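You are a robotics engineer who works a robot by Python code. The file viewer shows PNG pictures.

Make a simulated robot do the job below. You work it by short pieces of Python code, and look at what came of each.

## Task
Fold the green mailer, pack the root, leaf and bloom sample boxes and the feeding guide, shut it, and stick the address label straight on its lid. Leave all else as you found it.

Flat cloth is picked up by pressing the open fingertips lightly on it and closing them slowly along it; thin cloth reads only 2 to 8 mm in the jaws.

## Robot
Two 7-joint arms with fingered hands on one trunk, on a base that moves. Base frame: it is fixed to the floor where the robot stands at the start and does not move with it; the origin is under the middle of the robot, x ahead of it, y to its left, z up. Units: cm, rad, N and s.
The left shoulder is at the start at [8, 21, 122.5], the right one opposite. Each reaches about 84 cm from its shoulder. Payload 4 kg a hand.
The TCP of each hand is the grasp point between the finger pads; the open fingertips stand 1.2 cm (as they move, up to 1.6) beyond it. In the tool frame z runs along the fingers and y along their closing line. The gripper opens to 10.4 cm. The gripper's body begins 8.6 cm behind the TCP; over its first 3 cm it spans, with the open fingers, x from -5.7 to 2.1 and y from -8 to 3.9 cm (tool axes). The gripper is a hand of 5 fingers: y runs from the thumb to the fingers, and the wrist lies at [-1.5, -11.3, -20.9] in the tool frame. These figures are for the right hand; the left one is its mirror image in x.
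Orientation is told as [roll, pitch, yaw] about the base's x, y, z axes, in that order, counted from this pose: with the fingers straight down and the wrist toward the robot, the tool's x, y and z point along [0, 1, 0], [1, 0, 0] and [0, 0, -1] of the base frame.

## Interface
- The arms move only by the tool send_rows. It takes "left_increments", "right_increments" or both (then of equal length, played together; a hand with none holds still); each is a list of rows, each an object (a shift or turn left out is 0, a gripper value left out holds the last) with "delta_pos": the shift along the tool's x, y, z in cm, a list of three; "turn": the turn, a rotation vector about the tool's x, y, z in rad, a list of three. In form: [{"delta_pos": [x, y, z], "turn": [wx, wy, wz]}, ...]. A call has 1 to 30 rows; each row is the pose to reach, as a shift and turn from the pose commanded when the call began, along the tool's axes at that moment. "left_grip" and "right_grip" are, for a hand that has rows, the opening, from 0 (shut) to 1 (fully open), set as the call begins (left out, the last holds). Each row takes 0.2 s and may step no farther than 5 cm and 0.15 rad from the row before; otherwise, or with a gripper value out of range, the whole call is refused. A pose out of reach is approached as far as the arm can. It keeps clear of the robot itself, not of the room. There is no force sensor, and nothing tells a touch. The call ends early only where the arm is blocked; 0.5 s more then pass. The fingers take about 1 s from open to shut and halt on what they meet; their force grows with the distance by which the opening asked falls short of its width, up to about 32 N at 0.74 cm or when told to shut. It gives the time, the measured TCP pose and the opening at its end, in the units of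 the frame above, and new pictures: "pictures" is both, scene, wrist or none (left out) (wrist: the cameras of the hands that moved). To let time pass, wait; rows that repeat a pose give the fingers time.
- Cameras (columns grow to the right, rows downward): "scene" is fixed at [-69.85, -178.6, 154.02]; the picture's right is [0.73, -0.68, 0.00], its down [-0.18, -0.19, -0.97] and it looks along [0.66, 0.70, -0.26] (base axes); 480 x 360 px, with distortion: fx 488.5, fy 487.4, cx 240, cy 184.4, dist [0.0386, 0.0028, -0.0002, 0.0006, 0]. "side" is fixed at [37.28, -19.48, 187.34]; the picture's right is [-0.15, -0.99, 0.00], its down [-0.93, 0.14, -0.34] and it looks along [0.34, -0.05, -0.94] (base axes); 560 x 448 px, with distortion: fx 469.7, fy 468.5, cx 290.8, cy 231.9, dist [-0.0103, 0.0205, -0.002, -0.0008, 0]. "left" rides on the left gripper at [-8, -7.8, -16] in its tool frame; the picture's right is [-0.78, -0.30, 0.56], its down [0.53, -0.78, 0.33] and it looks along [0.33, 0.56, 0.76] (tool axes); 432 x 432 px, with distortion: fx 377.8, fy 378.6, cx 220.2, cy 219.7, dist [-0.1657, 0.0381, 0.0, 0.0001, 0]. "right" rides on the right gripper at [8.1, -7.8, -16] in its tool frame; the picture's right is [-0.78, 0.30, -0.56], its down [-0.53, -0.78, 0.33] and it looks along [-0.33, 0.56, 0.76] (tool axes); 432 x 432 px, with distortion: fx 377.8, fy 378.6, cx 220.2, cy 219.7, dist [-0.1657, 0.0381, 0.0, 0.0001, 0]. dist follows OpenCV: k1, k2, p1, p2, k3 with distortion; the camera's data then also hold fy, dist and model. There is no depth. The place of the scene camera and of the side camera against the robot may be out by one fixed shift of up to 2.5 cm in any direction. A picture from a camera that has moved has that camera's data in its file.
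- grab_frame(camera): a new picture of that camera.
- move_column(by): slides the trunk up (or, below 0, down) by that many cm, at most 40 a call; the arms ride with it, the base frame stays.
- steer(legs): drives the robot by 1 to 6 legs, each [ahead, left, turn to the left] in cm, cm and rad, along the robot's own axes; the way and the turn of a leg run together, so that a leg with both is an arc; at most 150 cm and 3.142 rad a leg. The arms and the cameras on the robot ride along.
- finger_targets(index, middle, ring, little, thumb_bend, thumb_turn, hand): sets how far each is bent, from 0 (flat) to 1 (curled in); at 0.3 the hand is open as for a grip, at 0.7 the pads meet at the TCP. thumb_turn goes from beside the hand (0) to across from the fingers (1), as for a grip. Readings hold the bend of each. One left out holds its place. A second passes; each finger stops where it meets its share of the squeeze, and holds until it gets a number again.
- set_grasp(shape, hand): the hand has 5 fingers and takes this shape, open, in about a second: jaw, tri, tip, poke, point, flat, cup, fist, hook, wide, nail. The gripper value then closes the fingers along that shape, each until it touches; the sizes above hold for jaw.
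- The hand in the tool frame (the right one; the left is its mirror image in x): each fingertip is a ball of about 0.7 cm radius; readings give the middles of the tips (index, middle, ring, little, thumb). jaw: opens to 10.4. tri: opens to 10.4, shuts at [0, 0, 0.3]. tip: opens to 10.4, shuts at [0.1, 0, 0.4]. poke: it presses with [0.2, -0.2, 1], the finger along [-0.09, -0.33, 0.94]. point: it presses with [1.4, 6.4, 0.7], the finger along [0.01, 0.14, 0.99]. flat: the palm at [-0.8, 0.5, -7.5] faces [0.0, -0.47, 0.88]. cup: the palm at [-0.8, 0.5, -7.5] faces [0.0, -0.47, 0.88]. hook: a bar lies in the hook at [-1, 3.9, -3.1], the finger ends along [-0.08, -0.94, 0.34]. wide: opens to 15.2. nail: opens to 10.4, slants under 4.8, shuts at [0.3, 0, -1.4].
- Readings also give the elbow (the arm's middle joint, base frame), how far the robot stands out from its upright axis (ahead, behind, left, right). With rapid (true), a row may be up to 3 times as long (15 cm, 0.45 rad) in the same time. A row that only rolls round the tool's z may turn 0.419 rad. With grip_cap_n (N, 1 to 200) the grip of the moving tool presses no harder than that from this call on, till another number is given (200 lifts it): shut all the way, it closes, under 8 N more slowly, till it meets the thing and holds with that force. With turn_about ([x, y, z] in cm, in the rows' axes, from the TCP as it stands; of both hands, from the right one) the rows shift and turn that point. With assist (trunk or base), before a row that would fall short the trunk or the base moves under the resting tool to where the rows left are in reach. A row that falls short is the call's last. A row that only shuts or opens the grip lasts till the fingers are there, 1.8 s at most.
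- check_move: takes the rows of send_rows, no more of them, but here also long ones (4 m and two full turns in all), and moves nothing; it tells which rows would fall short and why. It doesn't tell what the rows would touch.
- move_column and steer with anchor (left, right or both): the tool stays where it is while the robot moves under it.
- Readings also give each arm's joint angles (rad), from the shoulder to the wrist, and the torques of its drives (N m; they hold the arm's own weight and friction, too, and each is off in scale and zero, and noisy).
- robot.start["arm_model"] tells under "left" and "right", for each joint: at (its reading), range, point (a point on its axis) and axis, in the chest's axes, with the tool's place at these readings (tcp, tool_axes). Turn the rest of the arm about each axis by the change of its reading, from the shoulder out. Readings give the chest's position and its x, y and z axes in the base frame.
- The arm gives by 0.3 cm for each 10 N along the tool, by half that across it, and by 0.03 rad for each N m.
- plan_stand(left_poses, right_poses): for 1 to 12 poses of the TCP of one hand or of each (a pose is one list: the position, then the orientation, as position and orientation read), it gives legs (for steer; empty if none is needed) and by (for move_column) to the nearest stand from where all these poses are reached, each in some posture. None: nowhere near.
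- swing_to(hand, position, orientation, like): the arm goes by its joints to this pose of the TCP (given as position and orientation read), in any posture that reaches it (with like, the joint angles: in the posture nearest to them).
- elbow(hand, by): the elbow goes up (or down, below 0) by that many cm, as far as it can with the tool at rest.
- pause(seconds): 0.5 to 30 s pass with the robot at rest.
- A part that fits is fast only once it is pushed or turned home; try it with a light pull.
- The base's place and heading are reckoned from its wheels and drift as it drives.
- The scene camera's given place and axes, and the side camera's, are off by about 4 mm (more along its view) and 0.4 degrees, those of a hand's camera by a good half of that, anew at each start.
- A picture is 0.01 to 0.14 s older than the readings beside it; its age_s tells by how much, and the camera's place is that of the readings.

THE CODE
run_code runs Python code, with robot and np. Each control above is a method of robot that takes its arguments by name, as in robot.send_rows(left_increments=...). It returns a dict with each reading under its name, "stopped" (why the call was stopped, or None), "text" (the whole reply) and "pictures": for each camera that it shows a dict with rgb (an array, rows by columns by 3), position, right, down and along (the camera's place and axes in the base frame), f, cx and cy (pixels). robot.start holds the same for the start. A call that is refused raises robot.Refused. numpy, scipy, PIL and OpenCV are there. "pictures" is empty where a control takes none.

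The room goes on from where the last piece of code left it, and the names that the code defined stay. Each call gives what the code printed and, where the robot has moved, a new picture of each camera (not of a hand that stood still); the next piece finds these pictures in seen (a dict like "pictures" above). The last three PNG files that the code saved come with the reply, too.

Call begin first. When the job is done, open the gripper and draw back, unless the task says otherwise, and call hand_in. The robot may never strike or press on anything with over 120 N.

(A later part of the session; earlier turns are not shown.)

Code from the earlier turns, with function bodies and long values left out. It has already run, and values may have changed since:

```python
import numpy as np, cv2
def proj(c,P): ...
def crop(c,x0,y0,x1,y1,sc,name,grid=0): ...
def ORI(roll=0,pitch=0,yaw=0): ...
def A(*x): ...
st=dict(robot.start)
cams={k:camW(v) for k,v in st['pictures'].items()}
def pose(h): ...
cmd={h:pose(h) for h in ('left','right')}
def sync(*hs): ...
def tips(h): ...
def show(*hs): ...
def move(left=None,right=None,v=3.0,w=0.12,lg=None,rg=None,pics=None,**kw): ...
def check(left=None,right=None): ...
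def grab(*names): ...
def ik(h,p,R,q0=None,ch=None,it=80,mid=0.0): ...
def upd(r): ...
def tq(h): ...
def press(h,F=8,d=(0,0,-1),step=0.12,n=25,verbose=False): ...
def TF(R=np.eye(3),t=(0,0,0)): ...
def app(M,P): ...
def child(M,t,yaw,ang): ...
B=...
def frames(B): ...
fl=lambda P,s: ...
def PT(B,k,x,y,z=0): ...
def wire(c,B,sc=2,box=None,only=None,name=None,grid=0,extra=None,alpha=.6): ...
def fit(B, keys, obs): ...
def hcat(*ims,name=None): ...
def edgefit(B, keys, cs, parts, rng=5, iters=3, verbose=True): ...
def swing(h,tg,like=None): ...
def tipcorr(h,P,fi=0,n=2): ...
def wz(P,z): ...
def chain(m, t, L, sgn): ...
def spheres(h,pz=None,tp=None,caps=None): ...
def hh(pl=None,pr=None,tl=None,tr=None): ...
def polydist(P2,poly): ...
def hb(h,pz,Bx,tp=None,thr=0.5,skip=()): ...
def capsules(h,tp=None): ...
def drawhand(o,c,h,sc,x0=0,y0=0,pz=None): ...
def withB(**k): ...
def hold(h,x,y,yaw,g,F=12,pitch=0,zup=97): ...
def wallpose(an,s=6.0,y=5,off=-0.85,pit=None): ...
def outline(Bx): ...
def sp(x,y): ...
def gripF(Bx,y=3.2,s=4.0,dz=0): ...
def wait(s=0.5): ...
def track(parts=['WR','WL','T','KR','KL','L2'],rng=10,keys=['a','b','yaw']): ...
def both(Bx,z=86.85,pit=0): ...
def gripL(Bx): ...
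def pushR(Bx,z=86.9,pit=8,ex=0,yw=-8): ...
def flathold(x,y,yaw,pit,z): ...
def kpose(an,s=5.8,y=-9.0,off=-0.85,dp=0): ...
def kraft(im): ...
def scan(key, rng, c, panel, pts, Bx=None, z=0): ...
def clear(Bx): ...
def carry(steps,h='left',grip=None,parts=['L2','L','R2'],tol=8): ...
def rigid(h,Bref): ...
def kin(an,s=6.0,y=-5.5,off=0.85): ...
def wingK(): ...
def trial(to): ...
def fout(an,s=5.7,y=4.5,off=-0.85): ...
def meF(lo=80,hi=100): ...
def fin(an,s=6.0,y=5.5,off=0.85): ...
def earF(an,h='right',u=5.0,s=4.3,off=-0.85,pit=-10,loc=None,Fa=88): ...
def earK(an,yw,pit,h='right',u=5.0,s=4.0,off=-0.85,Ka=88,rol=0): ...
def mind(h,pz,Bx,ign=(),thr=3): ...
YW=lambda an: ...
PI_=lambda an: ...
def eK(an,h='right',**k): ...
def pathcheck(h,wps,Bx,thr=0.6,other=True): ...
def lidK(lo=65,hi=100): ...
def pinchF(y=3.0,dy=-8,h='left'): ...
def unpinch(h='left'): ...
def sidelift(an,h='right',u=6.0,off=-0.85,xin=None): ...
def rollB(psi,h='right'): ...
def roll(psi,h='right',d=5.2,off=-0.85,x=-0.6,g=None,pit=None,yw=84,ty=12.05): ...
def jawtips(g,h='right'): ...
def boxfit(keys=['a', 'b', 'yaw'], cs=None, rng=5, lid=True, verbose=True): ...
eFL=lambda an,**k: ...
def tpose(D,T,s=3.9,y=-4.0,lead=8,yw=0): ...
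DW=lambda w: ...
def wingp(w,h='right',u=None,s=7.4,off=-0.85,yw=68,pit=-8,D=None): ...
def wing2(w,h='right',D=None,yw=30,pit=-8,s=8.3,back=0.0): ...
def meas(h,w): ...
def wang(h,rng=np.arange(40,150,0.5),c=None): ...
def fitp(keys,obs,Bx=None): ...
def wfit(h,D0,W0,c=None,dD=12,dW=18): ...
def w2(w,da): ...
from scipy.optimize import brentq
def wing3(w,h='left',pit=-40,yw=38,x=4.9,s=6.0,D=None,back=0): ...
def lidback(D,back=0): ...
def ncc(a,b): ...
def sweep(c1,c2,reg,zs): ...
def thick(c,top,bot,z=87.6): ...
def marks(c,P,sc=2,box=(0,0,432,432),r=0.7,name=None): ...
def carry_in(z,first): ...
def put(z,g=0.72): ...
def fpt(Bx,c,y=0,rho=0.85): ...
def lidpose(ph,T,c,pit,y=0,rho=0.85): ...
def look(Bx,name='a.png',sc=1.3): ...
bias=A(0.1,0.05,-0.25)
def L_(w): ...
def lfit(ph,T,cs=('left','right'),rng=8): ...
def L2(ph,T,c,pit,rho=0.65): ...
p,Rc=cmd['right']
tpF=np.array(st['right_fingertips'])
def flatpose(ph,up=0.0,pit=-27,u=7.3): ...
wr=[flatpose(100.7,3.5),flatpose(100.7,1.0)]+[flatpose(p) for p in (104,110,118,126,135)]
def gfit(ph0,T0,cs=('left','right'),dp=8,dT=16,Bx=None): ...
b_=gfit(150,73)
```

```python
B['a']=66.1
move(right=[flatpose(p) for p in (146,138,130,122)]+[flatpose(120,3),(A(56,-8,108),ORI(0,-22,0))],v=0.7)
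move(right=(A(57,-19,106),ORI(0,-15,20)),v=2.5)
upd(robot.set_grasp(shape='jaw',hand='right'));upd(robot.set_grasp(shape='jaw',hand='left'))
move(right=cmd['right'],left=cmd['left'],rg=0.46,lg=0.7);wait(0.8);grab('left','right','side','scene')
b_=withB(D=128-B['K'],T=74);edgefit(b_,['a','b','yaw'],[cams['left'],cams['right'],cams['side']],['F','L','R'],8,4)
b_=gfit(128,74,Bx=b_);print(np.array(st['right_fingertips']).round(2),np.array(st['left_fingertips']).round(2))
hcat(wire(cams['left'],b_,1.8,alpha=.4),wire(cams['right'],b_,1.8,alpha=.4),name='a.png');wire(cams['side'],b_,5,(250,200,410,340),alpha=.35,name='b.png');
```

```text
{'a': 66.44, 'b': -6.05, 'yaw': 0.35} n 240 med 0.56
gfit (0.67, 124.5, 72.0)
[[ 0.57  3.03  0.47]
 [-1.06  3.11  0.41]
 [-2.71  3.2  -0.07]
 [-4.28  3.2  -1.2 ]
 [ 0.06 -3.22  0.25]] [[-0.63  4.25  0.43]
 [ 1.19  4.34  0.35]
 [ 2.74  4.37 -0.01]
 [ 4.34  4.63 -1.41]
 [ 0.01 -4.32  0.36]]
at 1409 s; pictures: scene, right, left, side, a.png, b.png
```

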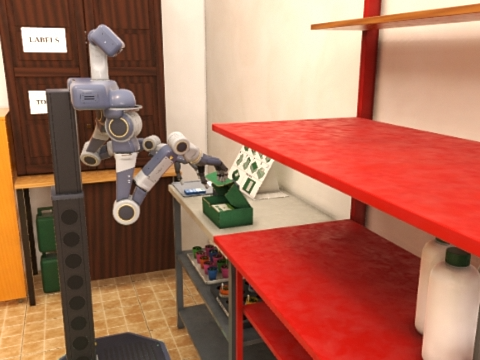

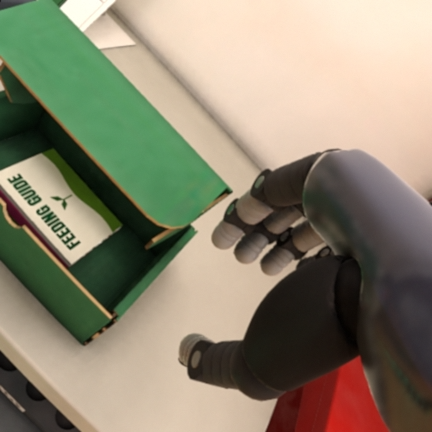

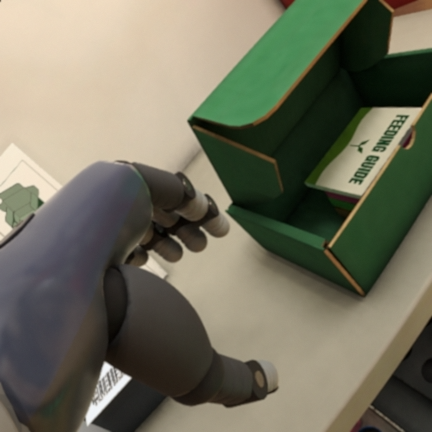

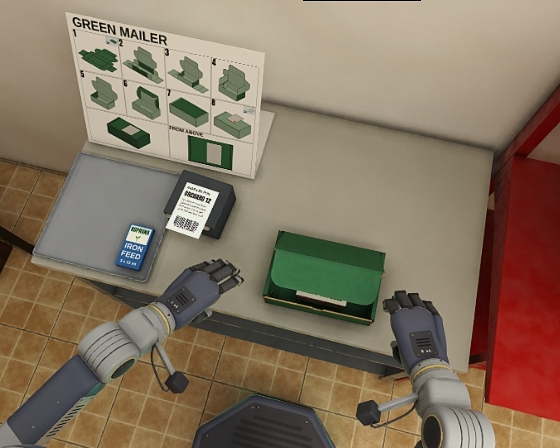

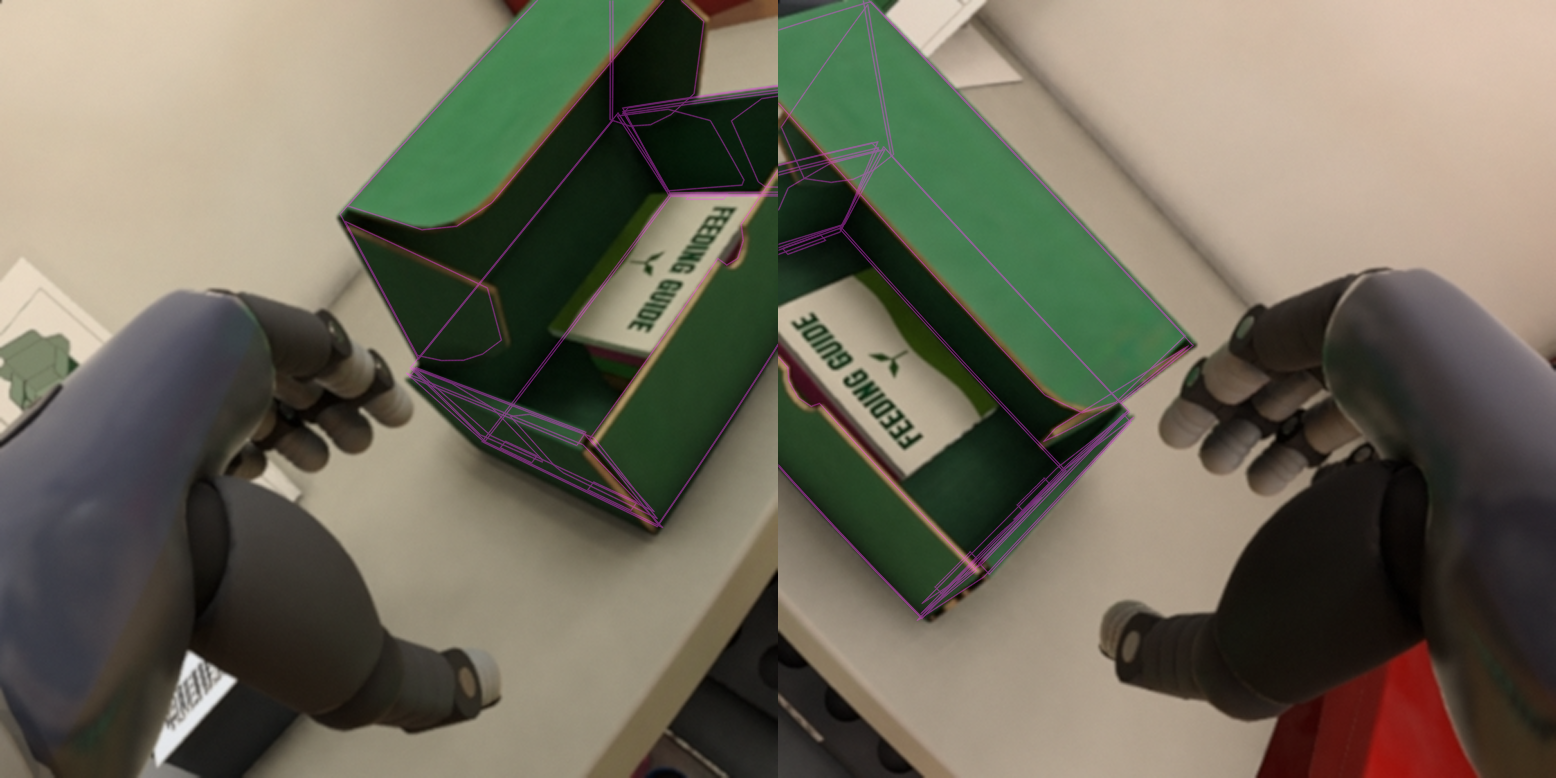

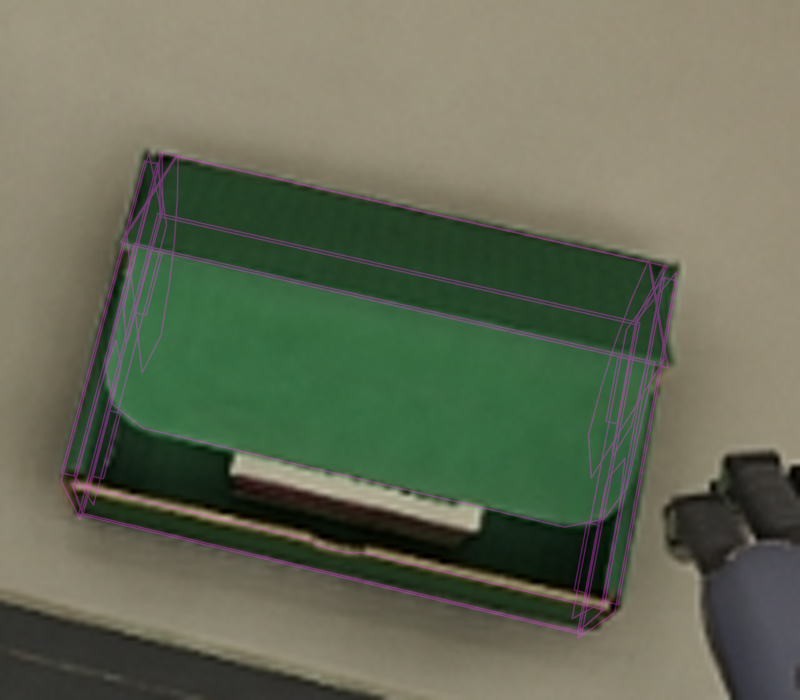

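```python
B.update(b_)
move(right=cmd['right'],rg=0.55);wait(0.8)
upd(robot.move_column(by=-5,anchor='both'));sync()
tpC=np.array(st['right_fingertips']);fm=(tpC[0]+tpC[1])/2*[0,1,1];th=tpC[4]*[0,1,1];print(fm,th)
def tuck(ph,T,s,off=0.0,y=0.3,Bb=None,rf=0.8,rt=0.88):
    Bb=Bb or B;Bx=dict(Bb,D=ph-Bb['K'],T=T);P=PT(Bx,'T',s,y,-rt-off);d=np.linalg.norm(fm-th)
    c=brentq(lambda c:np.linalg.norm(PT(Bx,'D',13.8-c,y,-rf)-P)-d,-1,8);Fp=PT(Bx,'D',13.8-c,y,-rf);v=Fp-P
    pit=-np.degrees(np.arctan2(v[2],np.hypot(v[0],v[1])))-np.degrees(np.arctan2((fm-th)[2],(fm-th)[1]))
    R=ORI(0,pit,Bb['yaw']);return (P-R@th,R),Bx,round(c,2),round(pit,1)
for w in ((124,72,5.4,.6),(135,72,5.1,.6),(146,72,4.8,.5),(146,72,4.8),(146,85,4.7),(146,95,4.5),(146,106,4.3),(150,106,4.2),(155,106,4.1),(159,104,4.0)):
    pz,Bx,c_,pit=tuck(*w);print(w,pz[0].round(1),c_,pit,'tip',PT(Bx,'T',6.5,0)[[0,2]].round(2),hb('right',pz,Bx,tpC,thr=0.5))
print('Ftop',PT(B,'F',7.1,0))
Rb=ORI(0,0,B['yaw']-90);Bx=withB(D=146-B['K'])
for da in (1.2,1.5,1.8):
    Pb=wz(PT(B,'K',7.2,0)+A(da,0,0),87.6);print(da,Pb.round(1),hb('left',(Pb,Rb),Bx,thr=0.8),hh((Pb,Rb),tuck(146,106,4.3)[0]))
print(ik('left',Pb,Rb,mid=.1))
```

```text
[-0.    3.62  0.37] [ 0.   -3.69  0.26]
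(124, 72, 5.4, 0.6) [ 64.3  -5.8 104.7] 1.77 6.6 tip [ 59.98 103.14] {'D:f02': -0.1, 'D:f12': 0.0, 'D:f22': 0.2}
(135, 72, 5.1, 0.6) [ 62.7  -5.8 102.6] 2.17 -1.1 tip [ 58.4  100.29] {'D:f02': -0.1, 'D:f12': 0.0, 'D:f22': 0.2}
(146, 72, 4.8, 0.5) [ 61.5  -5.8 100.2] 2.6 -9.3 tip [57.39 97.2 ] {'D:f02': -0.1, 'D:f12': 0.0, 'D:f22': 0.2}
(146, 72, 4.8) [61.8 -5.8 99.9] 2.93 -11.0 tip [57.39 97.2 ] {'D:f02': -0.1, 'D:f12': 0.0, 'D:f22': 0.2, 'T:t2': 0.0}
(146, 85, 4.7) [62.4 -5.8 99.3] 3.64 -14.5 tip [58.42 96.15] {'D:f02': -0.1, 'D:f12': 0.0, 'D:f22': 0.2, 'T:t2': 0.0}
(146, 95, 4.5) [63.1 -5.8 98.8] 4.5 -14.0 tip [59.36 95.52] {'D:f02': -0.1, 'D:f12': 0.0, 'D:f22': 0.2, 'T:t2': 0.0}
(146, 106, 4.3) [63.9 -5.8 98.4] 5.51 -11.9 tip [60.5  95.02] {'D:f02': -0.1, 'D:f12': 0.0, 'D:f22': 0.2, 'T:t2': 0.0}
(150, 106, 4.2) [63.6 -5.8 97.7] 5.58 -14.8 tip [60.42 94.08] {'D:f02': -0.1, 'D:f12': 0.0, 'D:f22': 0.2, 'T:t2': 0.0}
(155, 106, 4.1) [63.3 -5.8 96.8] 5.64 -18.8 tip [60.42 92.9 ] {'D:f02': -0.1, 'D:f12': 0.0, 'D:f22': 0.2, 'T:t2': 0.0}
(159, 104, 4.0) [63.  -5.8 96.2] 5.55 -21.8 tip [60.27 91.98] {'D:f02': -0.1, 'D:f12': 0.0, 'D:f22': 0.2, 'T:t2': 0.0}
Ftop [59.12 -6.09 93.4 ]
1.2 [75.1 -6.  87.6] {'base:f02': 0.5, 'K:palm': 0.3, 'K:f00': -0.4, 'K:f01': -0.2, 'K:f02': 0.0, 'K:t0': -0.5, 'K:t1': -0.1, 'K:t2': 0.5, 'D:palm': 0.2, 'D:f00': -0.4, 'D:t0': -0.5, 'D:t1': 0.1} (4.1, 'palm', 'f01')
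1.5 [75.4 -6.  87.6] {'base:f02': 0.8, 'K:palm': 0.4, 'K:f00': -0.1, 'K:f01': 0.1, 'K:f02': 0.3, 'K:t0': -0.2, 'K:t1': 0.2, 'D:palm': 0.4, 'D:f00': -0.1, 'D:t0': -0.2, 'D:t1': 0.3} (4.3, 'palm', 'f01')
1.8 [75.7 -6.  87.6] {'K:palm': 0.6, 'K:f00': 0.2, 'K:f01': 0.4, 'K:f02': 0.6, 'K:t0': 0.1, 'K:t1': 0.5, 'D:palm': 0.6, 'D:f00': 0.2, 'D:t0': 0.1, 'D:t1': 0.6} (4.3, 'cam', 'f00')
(array([-0.06,  1.15, -0.98,  0.42,  1.51, -1.18, -1.33]), np.float64(0.008629901221330276), array([ 50.56,  18.83, 112.24]), 0.38691388574625935)
at 1412 s; pictures: scene, right, side
```

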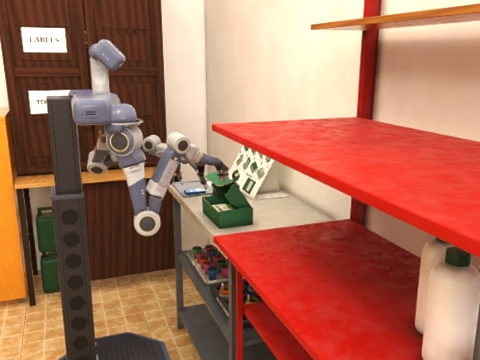

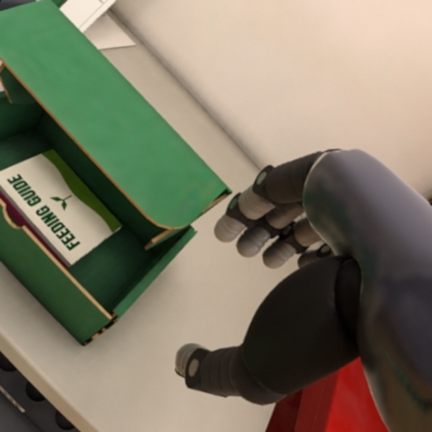

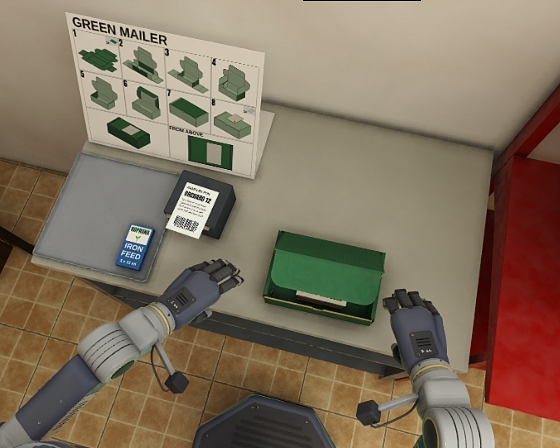

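```python
def TB(*w,**k): pz=tuck(*w,**k)[0];return (pz[0]+bias,pz[1])
p0=lidpose(124.5,72,-1.3,1,0.3,0.8)[0];p0=(p0[0]+bias,p0[1])
wr=[(A(61,-9,108.5),ORI(0,-6,5)),(p0[0]+A(0.8,0,2.2),ORI(0,-1,B['yaw'])),(p0[0]+A(0.5,0,0.4),p0[1])]
seq=[TB(130,72,5.35,.4),TB(135,72,5.1,.5),TB(140,72,5.0,.5),TB(146,72,4.8,.5)]
print(check(right=wr+seq).split('\n')[:6])
ok=pathcheck('right',wr,B,thr=0.3)
if ok:
    move(right=wr,v=1.8);move(right=seq,v=0.4,w=0.04);show('right');grab('left','right','side')
    b_=withB(D=146-B['K']);edgefit(b_,['a','b','yaw'],[cams['left'],cams['right'],cams['side']],['F','L','R'],6,4)
    b_=gfit(146,74,Bx=b_);look(b_)
```

```text
['every row is in reach', 'right fingertips at the last pose, as now bent (base frame): [[58.3, -29.8, 100.1], [57.6, -31.4, 100.1], [57.0, -32.8, 100.5], [56.3, -34.3, 101.7], [51.4, -27.6, 99.0]]']
right hits {} hands (12.7, 'palm', 'cam')
every row is in reach
right p [61.73 -5.67 99.86] rpy [-0.2 -9.2  0.3] err [ 0.16  0.06 -0.08] [-0.2  0.1 -0.1] gap 5.73 elb [ 36. -26.  98.] q [ 0.1   0.47 -0.85  2.   -0.2  -1.71  0.7 ]
{'a': 66.36, 'b': -5.87, 'yaw': 1.05} n 207 med 0.50
gfit (0.17, 152.5, 85.0)
at 1418 s; pictures: scene, right, side, a.png
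```

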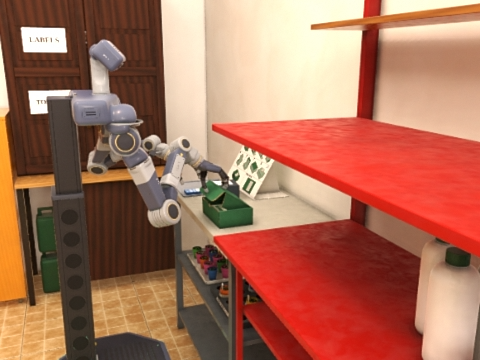

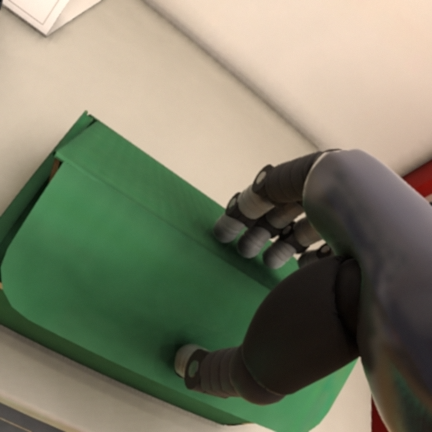

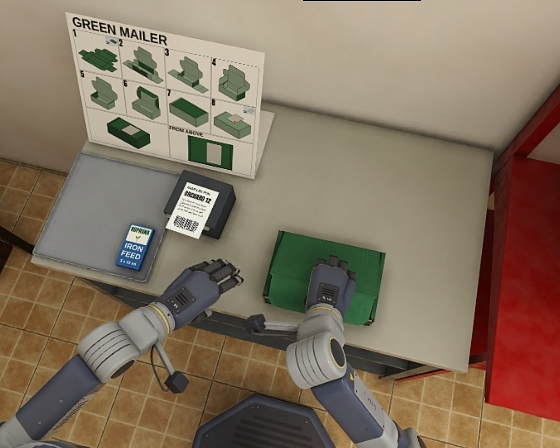

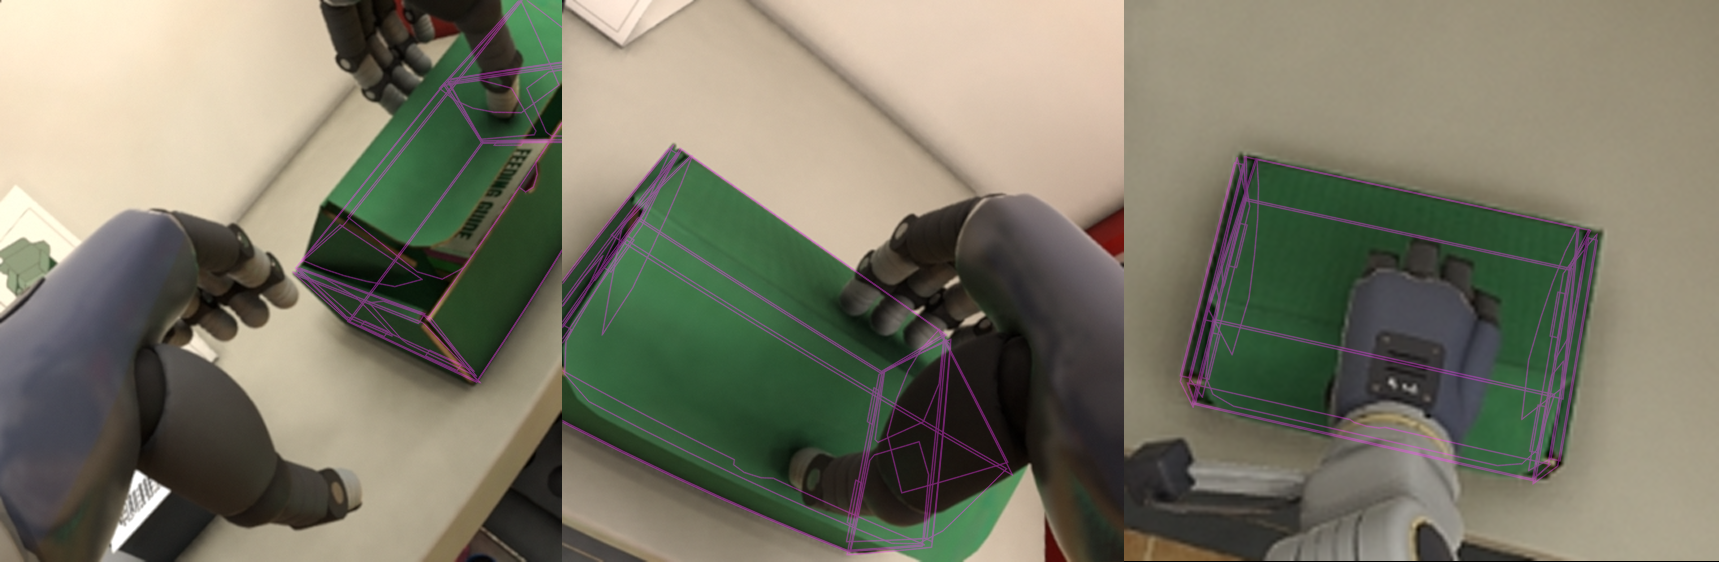

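```python
B.update(a=66.4,b=-5.95,yaw=0.8,D=146-B['K'],T=75)
Rb=ORI(0,0,B['yaw']-90);Pk=PT(B,'K',7.2,0)
wl=[(A(62,15,103),ORI(0,-10,-55)),(A(74,11,101),ORI(0,0,-80)),(A(77.2,3,96),Rb),(wz(Pk+A(3.2,0.3,0),91),Rb),(wz(Pk+A(2.8,0.3,0),87.8),Rb)]
ok=pathcheck('left',wl,B,thr=1.0)
for w in wl: print(ik('left',*w)[1:3])
```

```text
left hits {} hands (4.8, 'cam', 'f00')
every row is in reach
(np.float64(0.00012835546065425438), array([ 31.72,  45.72, 113.91]))
(np.float64(0.0004669272756728013), array([ 47.22,  36.55, 118.27]))
(np.float64(0.005899436347775415), array([ 51.53,  27.57, 117.42]))
(np.float64(0.0052319667288315335), array([ 52.27,  20.12, 115.69]))
(np.float64(0.009283061253201932), array([ 51.84,  19.4 , 114.47]))
at 1418 s; pictures: scene, side
```

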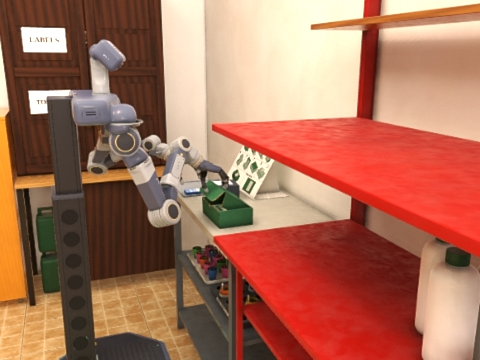

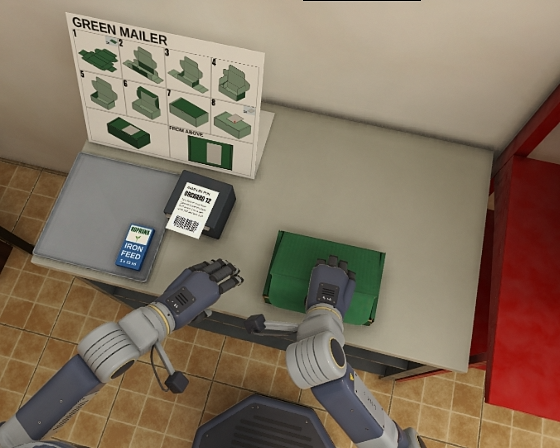

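```python
move(left=wl[:3],v=2.5,w=0.1);move(left=wl[3:],v=1.5);show();grab('left','side');im=wire(cams['left'],B,1.5,alpha=.3)
move(left=(wz(Pk+A(1.7,0.3,0),87.8),Rb),v=0.3);show('left')
hcat(im,look(B,None),name='a.png');
```

```text
left p [76.75 -5.64 87.7 ] rpy [ -0.1   0.2 -89.3] err [ 0.04 -0.09 -0.1 ] [ 0.2  0.1 -0.1] gap 7.35 elb [ 52.  20. 115.] q [-0.03  1.22 -1.28  0.41  1.81 -1.13 -1.34]
right p [61.71 -5.73 99.88] rpy [-0.1 -9.1  0.3] err [ 0.14 -0.   -0.06] [-0.1  0.2 -0.1] gap 5.66 elb [ 36. -26.  98.] q [ 0.1   0.47 -0.85  2.01 -0.2  -1.72  0.7 ]
left p [75.68 -5.75 87.65] rpy [ -0.2   0.2 -89.2] err [ 0.07 -0.2  -0.15] [0.2 0.2 0. ] gap 7.35 elb [ 51.  21. 114.] q [ 0.03  1.19 -1.3   0.53  1.77 -1.11 -1.27]
at 1426 s; pictures: scene, left, side
```

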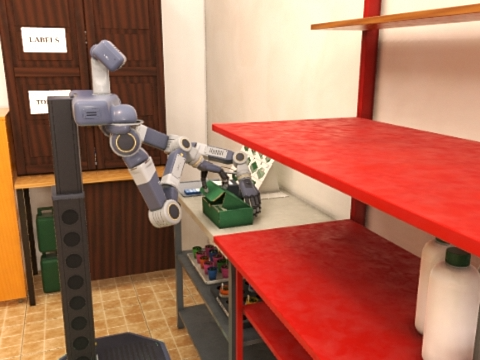

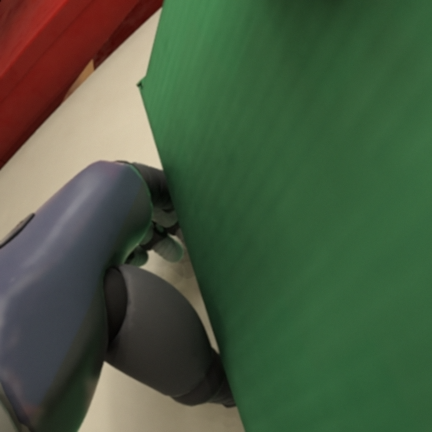

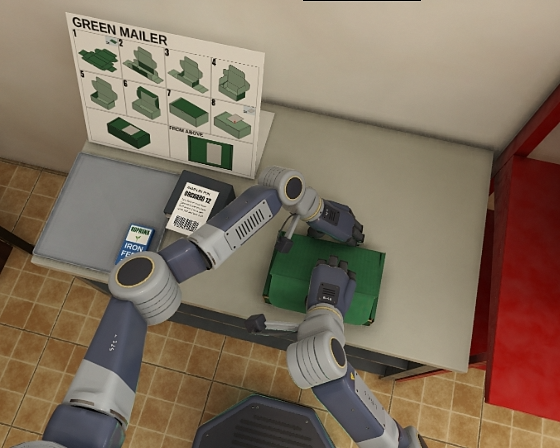

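```python
bias=A(-0.1,0,0.0)
move(right=[TB(146,76,4.8),TB(146,85,4.7),TB(146,95,4.5),TB(146,101,4.4)],v=0.3,w=0.03);show('right');print(np.array(st['right_fingertips']).round(2)[[0,1,4]])
grab('left','right','side','scene')
Bx=withB(T=101)
hcat(wire(cams['right'],Bx,2,alpha=.3),wire(cams['side'],Bx,5,(250,200,410,345),alpha=.3),name='a.png');crop(cams['scene'],180,160,280,240,9,'b.png');
```

```text
right p [63.41 -5.64 98.57] rpy [  0.2 -13.1   0.8] err [ 0.04  0.05 -0.02] [ 0.2  0.  -0. ] gap 6.13 elb [ 34. -26.  97.] q [ 0.14  0.41 -0.88  1.97 -0.26 -1.57  0.69]
[[ 0.62  3.55  0.4 ]
 [-1.15  3.53  0.39]
 [-0.03 -4.1   0.28]]
at 1430 s; pictures: scene, right, side, a.png, b.png
```

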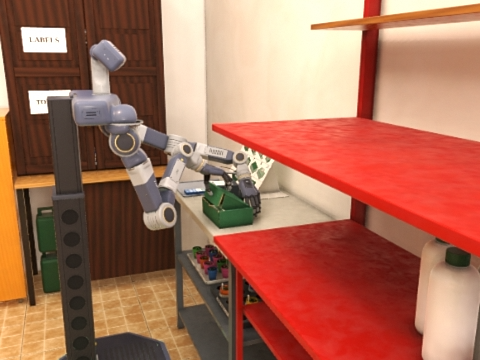

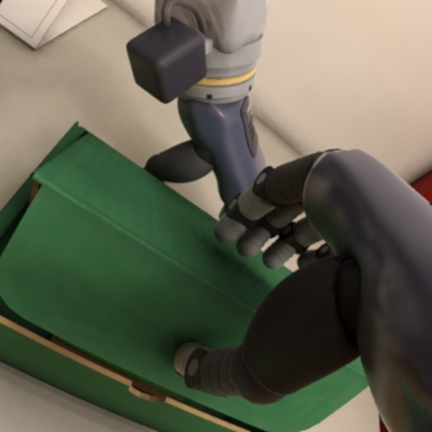

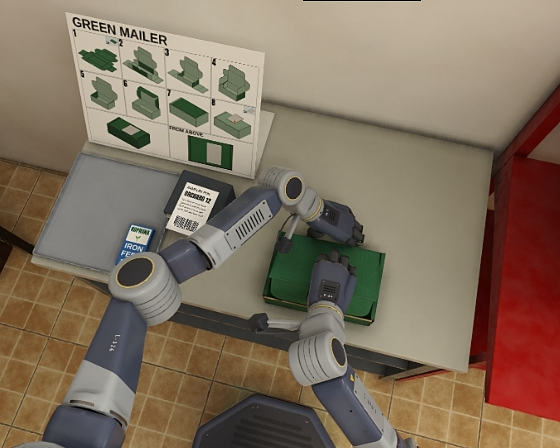

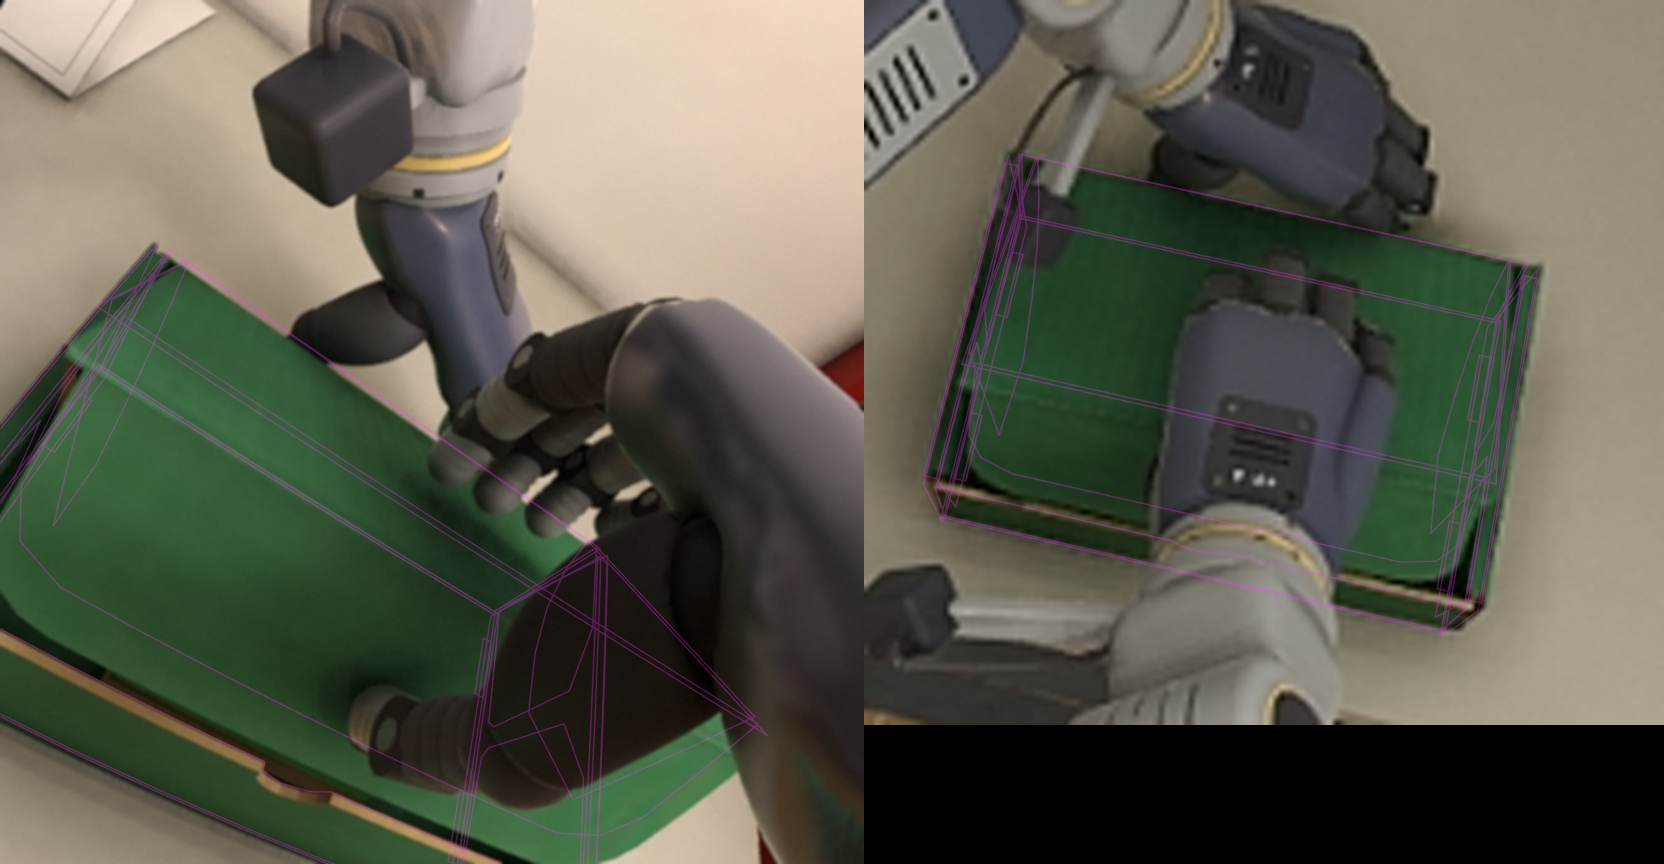

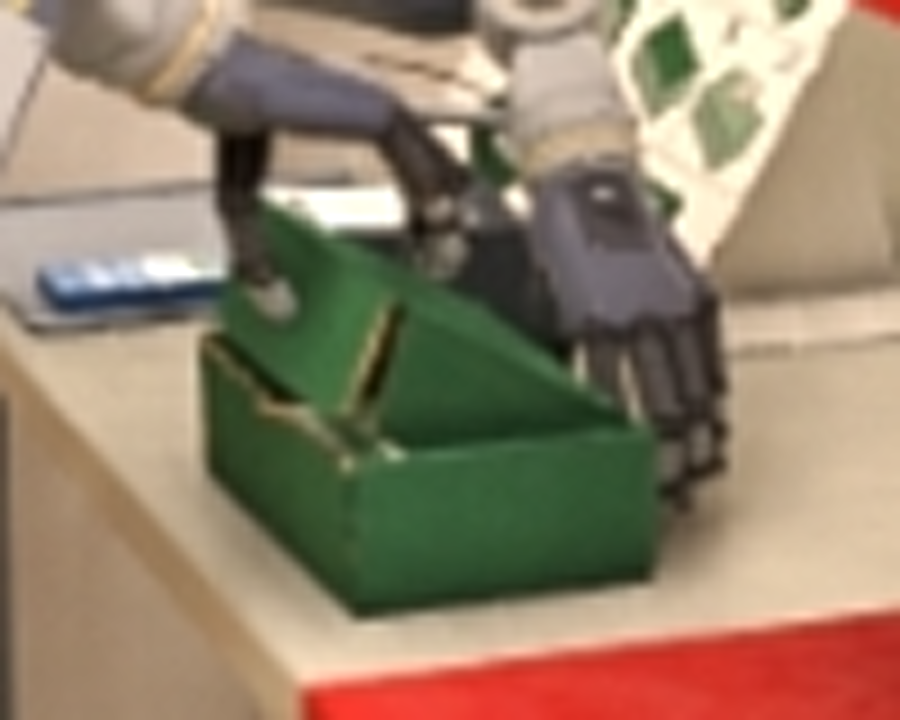

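```python
def lum(c): return cv2.GaussianBlur(c['rgb'][...,1].astype(np.float32),(0,0),0.7)
def tfit(ph0,T0,Bx=None,dp=6,dT=10,cs=('right','side')):
    # flap tip: bright flap on the inner side, dark gap outside; crease: light line
    Bx=Bx or B;ys=np.r_[np.linspace(3.5,7.6,12),np.linspace(-7.6,-5.6,6)];best=[]
    for ph in np.arange(ph0-dp,ph0+dp,.5):
        for T_ in np.arange(T0-dT,T0+dT,.5):
            M=frames(dict(Bx,D=ph-Bx['K'],T=T_));s=0
            for cn in cs:
                c=cams[cn];G=GL[cn];yy=ys if cn=='side' else ys[:12]
                def smp(k,x,z):
                    uv=proj(c,app(M[k],np.c_[np.full(len(yy),x),yy,np.full(len(yy),z)])).astype(np.float32);return cv2.remap(G,uv[None,:,0],uv[None,:,1],cv2.INTER_LINEAR).mean()
                d=0.12 if cn=='right' else 0.3
                s+=smp('T',6.5-d,-.12)-smp('T',6.5+d,-.12)
            best.append((s,ph,T_))
    return best
c=cams['right']
obs=[(c,('D',13.8,10.15,-.12),A(32.5,174))]
hcat(*[wire(c,withB(D=ph-B['K'],T=T_),3,(0,110,190,430),only=['T','D','F'],alpha=.4) for ph,T_ in ((149,95),(150,98),(152,98))],name='a.png')
hcat(*[wire(cams['side'],withB(D=ph-B['K'],T=T_),8,(255,255,320,320),only=['T','D','F'],alpha=.4) for ph,T_ in ((149,95),(150,98),(152,98))],name='b.png');
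```

```text
at 1430 s; pictures: a.png, b.png
```

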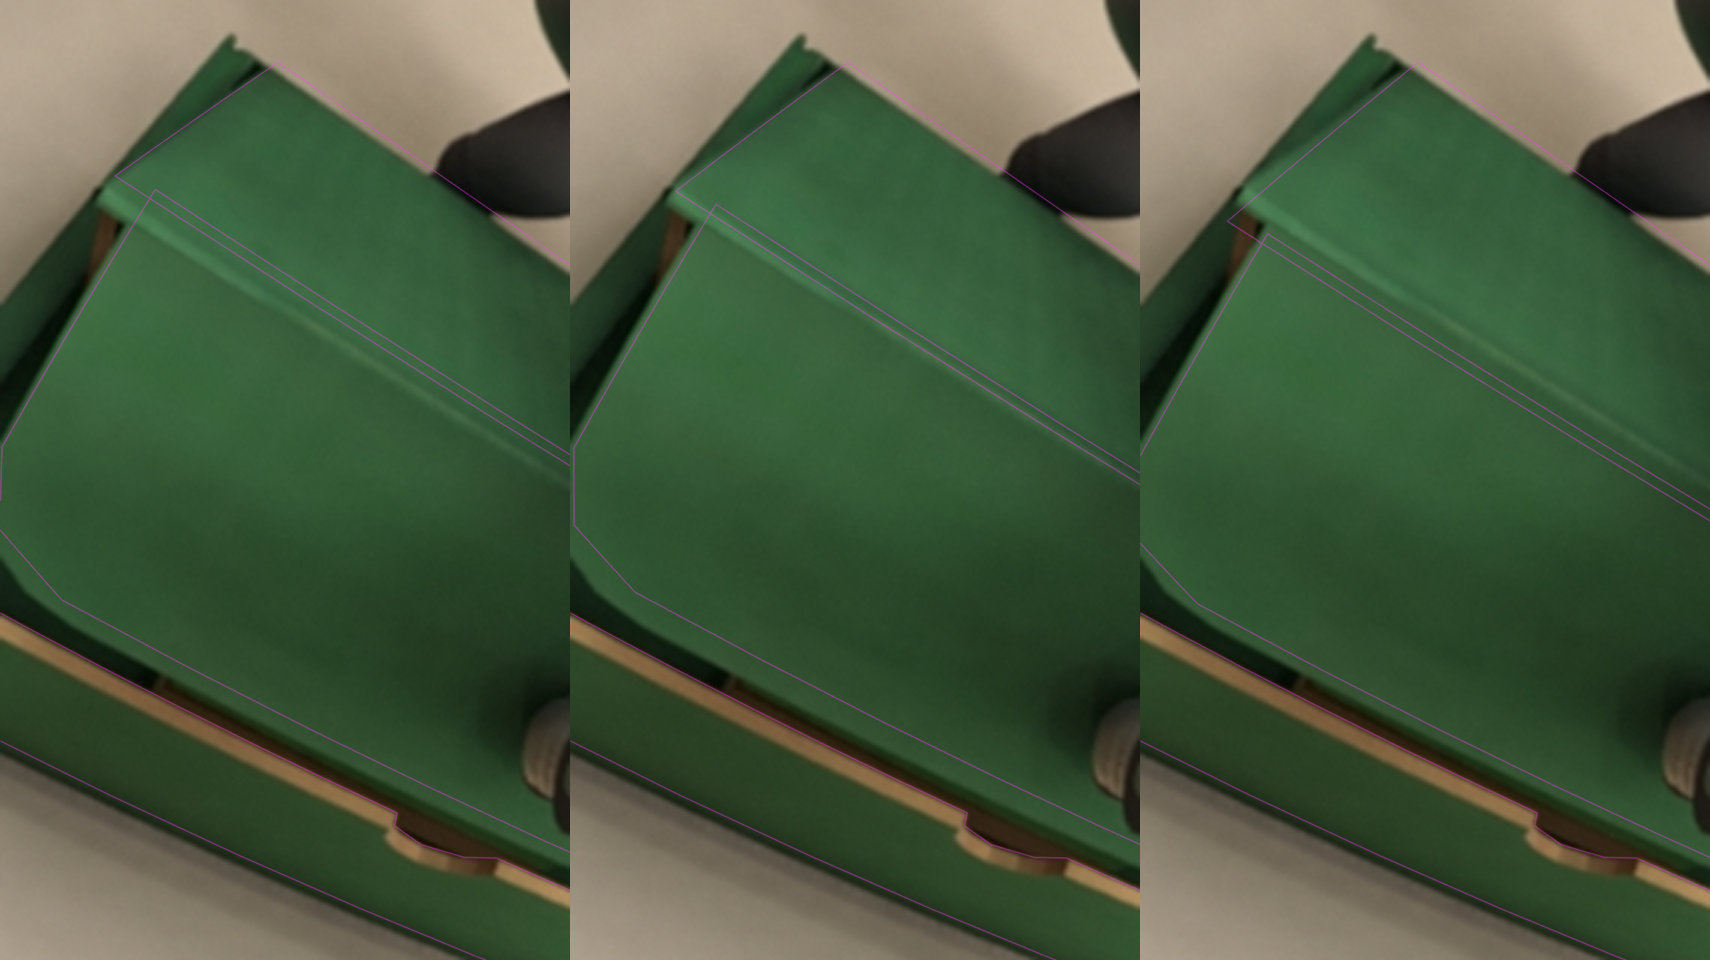

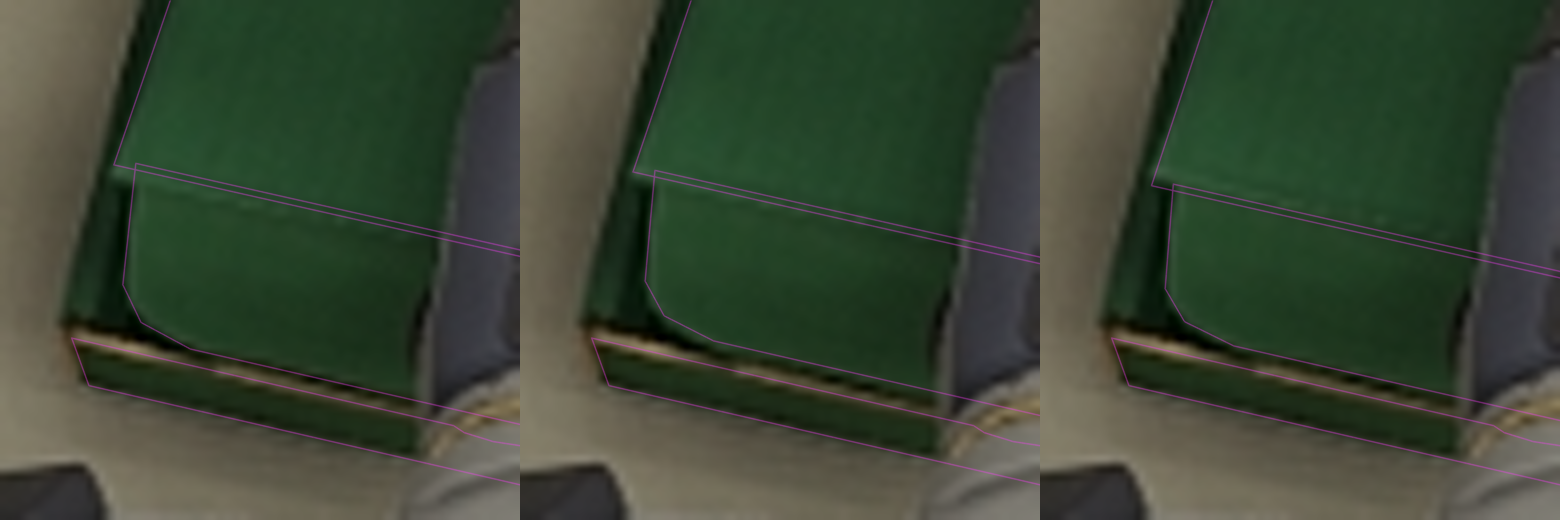

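```python
p,Rc=cmd['right'];move(right=(p+A(0.8,0,0.0),Rc),v=0.2);show('right');print(np.array(st['right_fingertips']).round(2)[[0,1,4]],tips('right').round(2)[[0,1,4]])
def tlook(cands):
    grab('right','side');c=cams['right']
    hcat(*[wire(c,withB(D=ph-B['K'],T=T_),2.6,(0,110,190,430),only=['T','D','F'],alpha=.35) for ph,T_ in cands],wire(cams['side'],withB(D=cands[0][0]-B['K'],T=cands[0][1]),5.5,(255,220,395,335),only=['T','D','F'],alpha=.3),name='a.png')
tlook(((150,104),(148,104)))
```

```text
right p [64.16 -5.64 98.57] rpy [  0.2 -13.    0.8] err [-0.01  0.05 -0.02] [ 0.2  0.1 -0. ] gap 5.72 elb [ 35. -26.  98.] q [ 0.14  0.43 -0.87  1.95 -0.24 -1.56  0.69]
[[ 0.62  3.55  0.4 ]
 [-1.15  3.53  0.39]
 [ 0.06 -3.73  0.23]] [[67.7  -4.97 98.98]
 [67.7  -6.74 98.98]
 [60.57 -5.63 97.51]]
at 1431 s; pictures: scene, right, side, a.png
```

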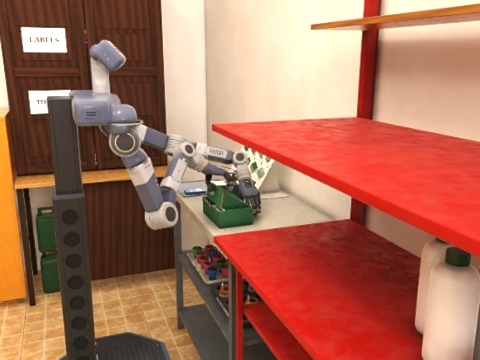

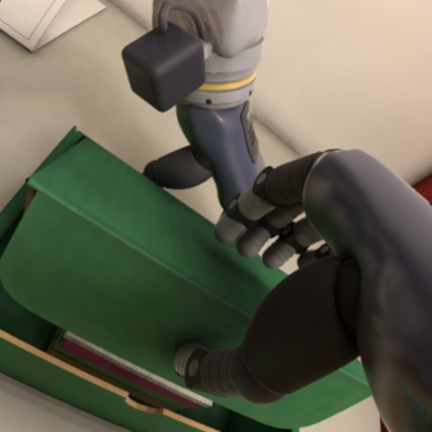

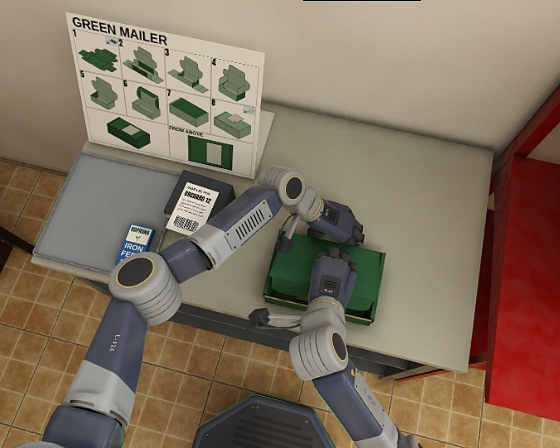

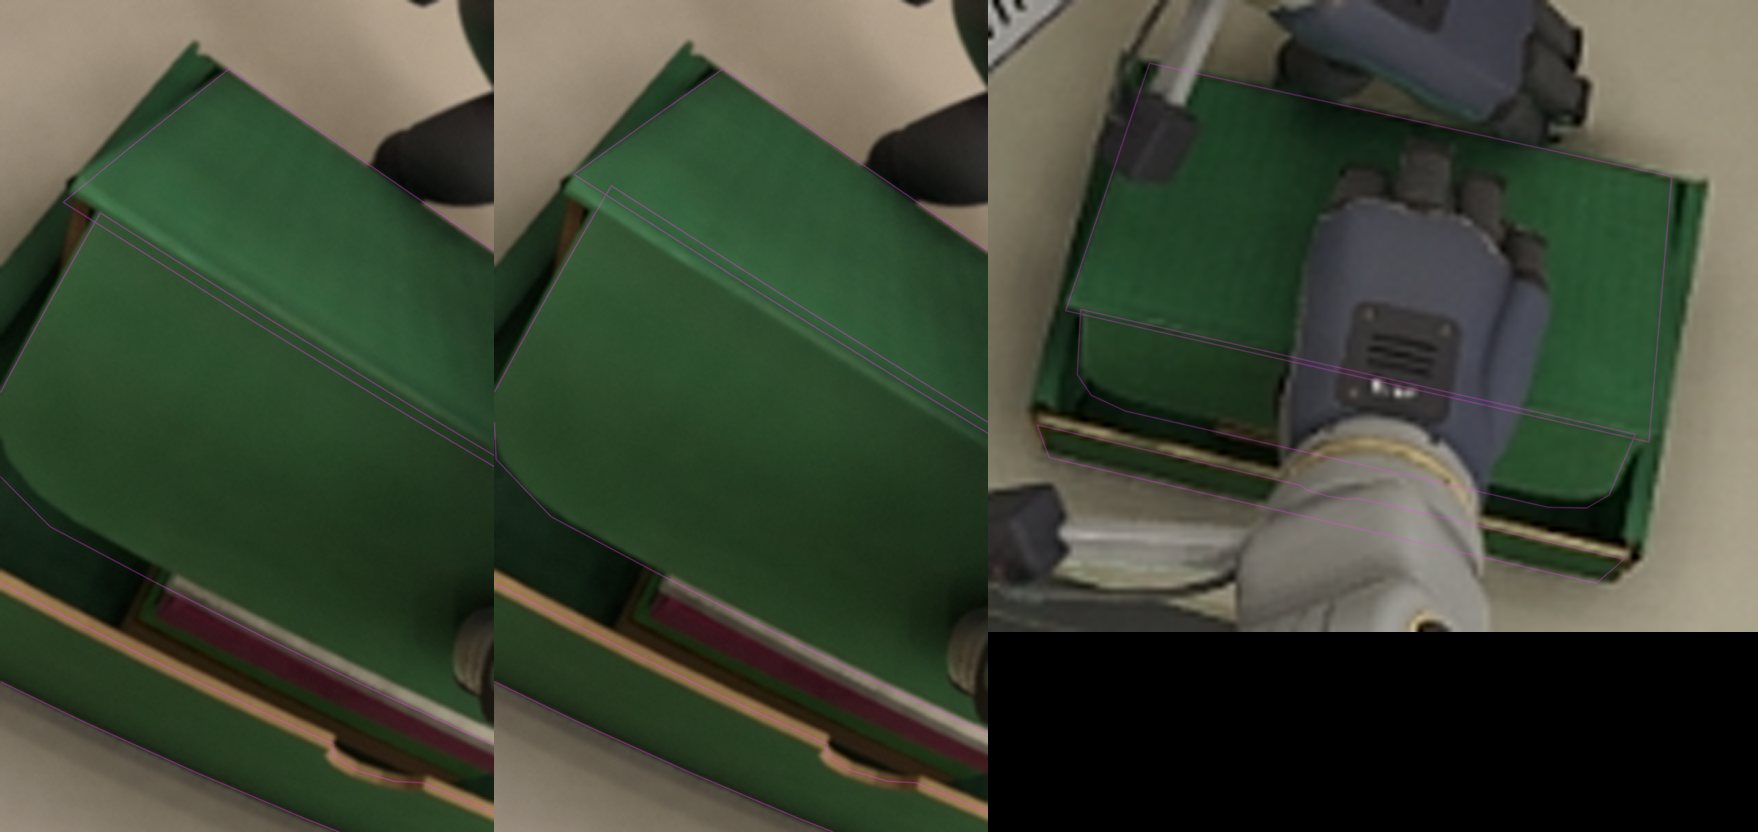

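```python
ws=((152,105,3.5),(156,103,3.5),(160,101,3.5),(163,99,3.4))
for w in ws:
    pz,Bx,c_,pit=tuck(*w);print(w,pz[0].round(2),c_,pit,'tip',PT(Bx,'T',6.5,0)[[0,2]].round(2),hb('right',pz,Bx,tpC,thr=0.5),hh(pose('left'),pz))
move(right=[TB(*w) for w in ws[:2]],v=0.2,w=0.025);show('right');print(np.array(st['right_fingertips']).round(2)[[0,1,4]])
tlook(((156,103),(154,105)))
```

```text
(152, 105, 3.5) [63.67 -5.69 97.64] 5.89 -9.9 tip [60.26 93.63] {'D:f02': -0.1, 'D:f12': 0.0, 'D:f22': 0.3, 'T:t2': 0.0} (4.4, 'cam', 'f00')
(156, 103, 3.5) [63.29 -5.69 96.97] 5.77 -13.9 tip [60.06 92.72] {'D:f02': -0.1, 'D:f12': 0.0, 'D:f22': 0.3, 'T:t2': 0.0} (4.6, 'cam', 'f00')
(160, 101, 3.5) [62.95 -5.7  96.27] 5.65 -17.9 tip [59.93 91.79] {'D:f02': -0.1, 'D:f12': 0.0, 'D:f22': 0.3, 'T:t2': 0.0} (4.8, 'cam', 'f00')
(163, 99, 3.4) [62.75 -5.7  95.77] 5.58 -19.8 tip [59.81 91.08] {'F:t2': 0.3, 'D:f02': -0.1, 'D:f12': 0.0, 'D:f22': 0.3, 'T:t2': 0.0} (5.0, 'cam', 'f00')
right p [63.23 -5.67 96.97] rpy [  0.1 -13.9   0.7] err [ 0.04  0.02 -0.  ] [ 0.1 -0.  -0.1] gap 5.68 elb [ 32. -26.  97.] q [ 0.17  0.34 -0.9   1.96 -0.32 -1.49  0.69]
[[ 0.62  3.55  0.4 ]
 [-1.15  3.53  0.39]
 [ 0.01 -3.65  0.32]]
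at 1434 s; pictures: scene, right, side, a.png
```

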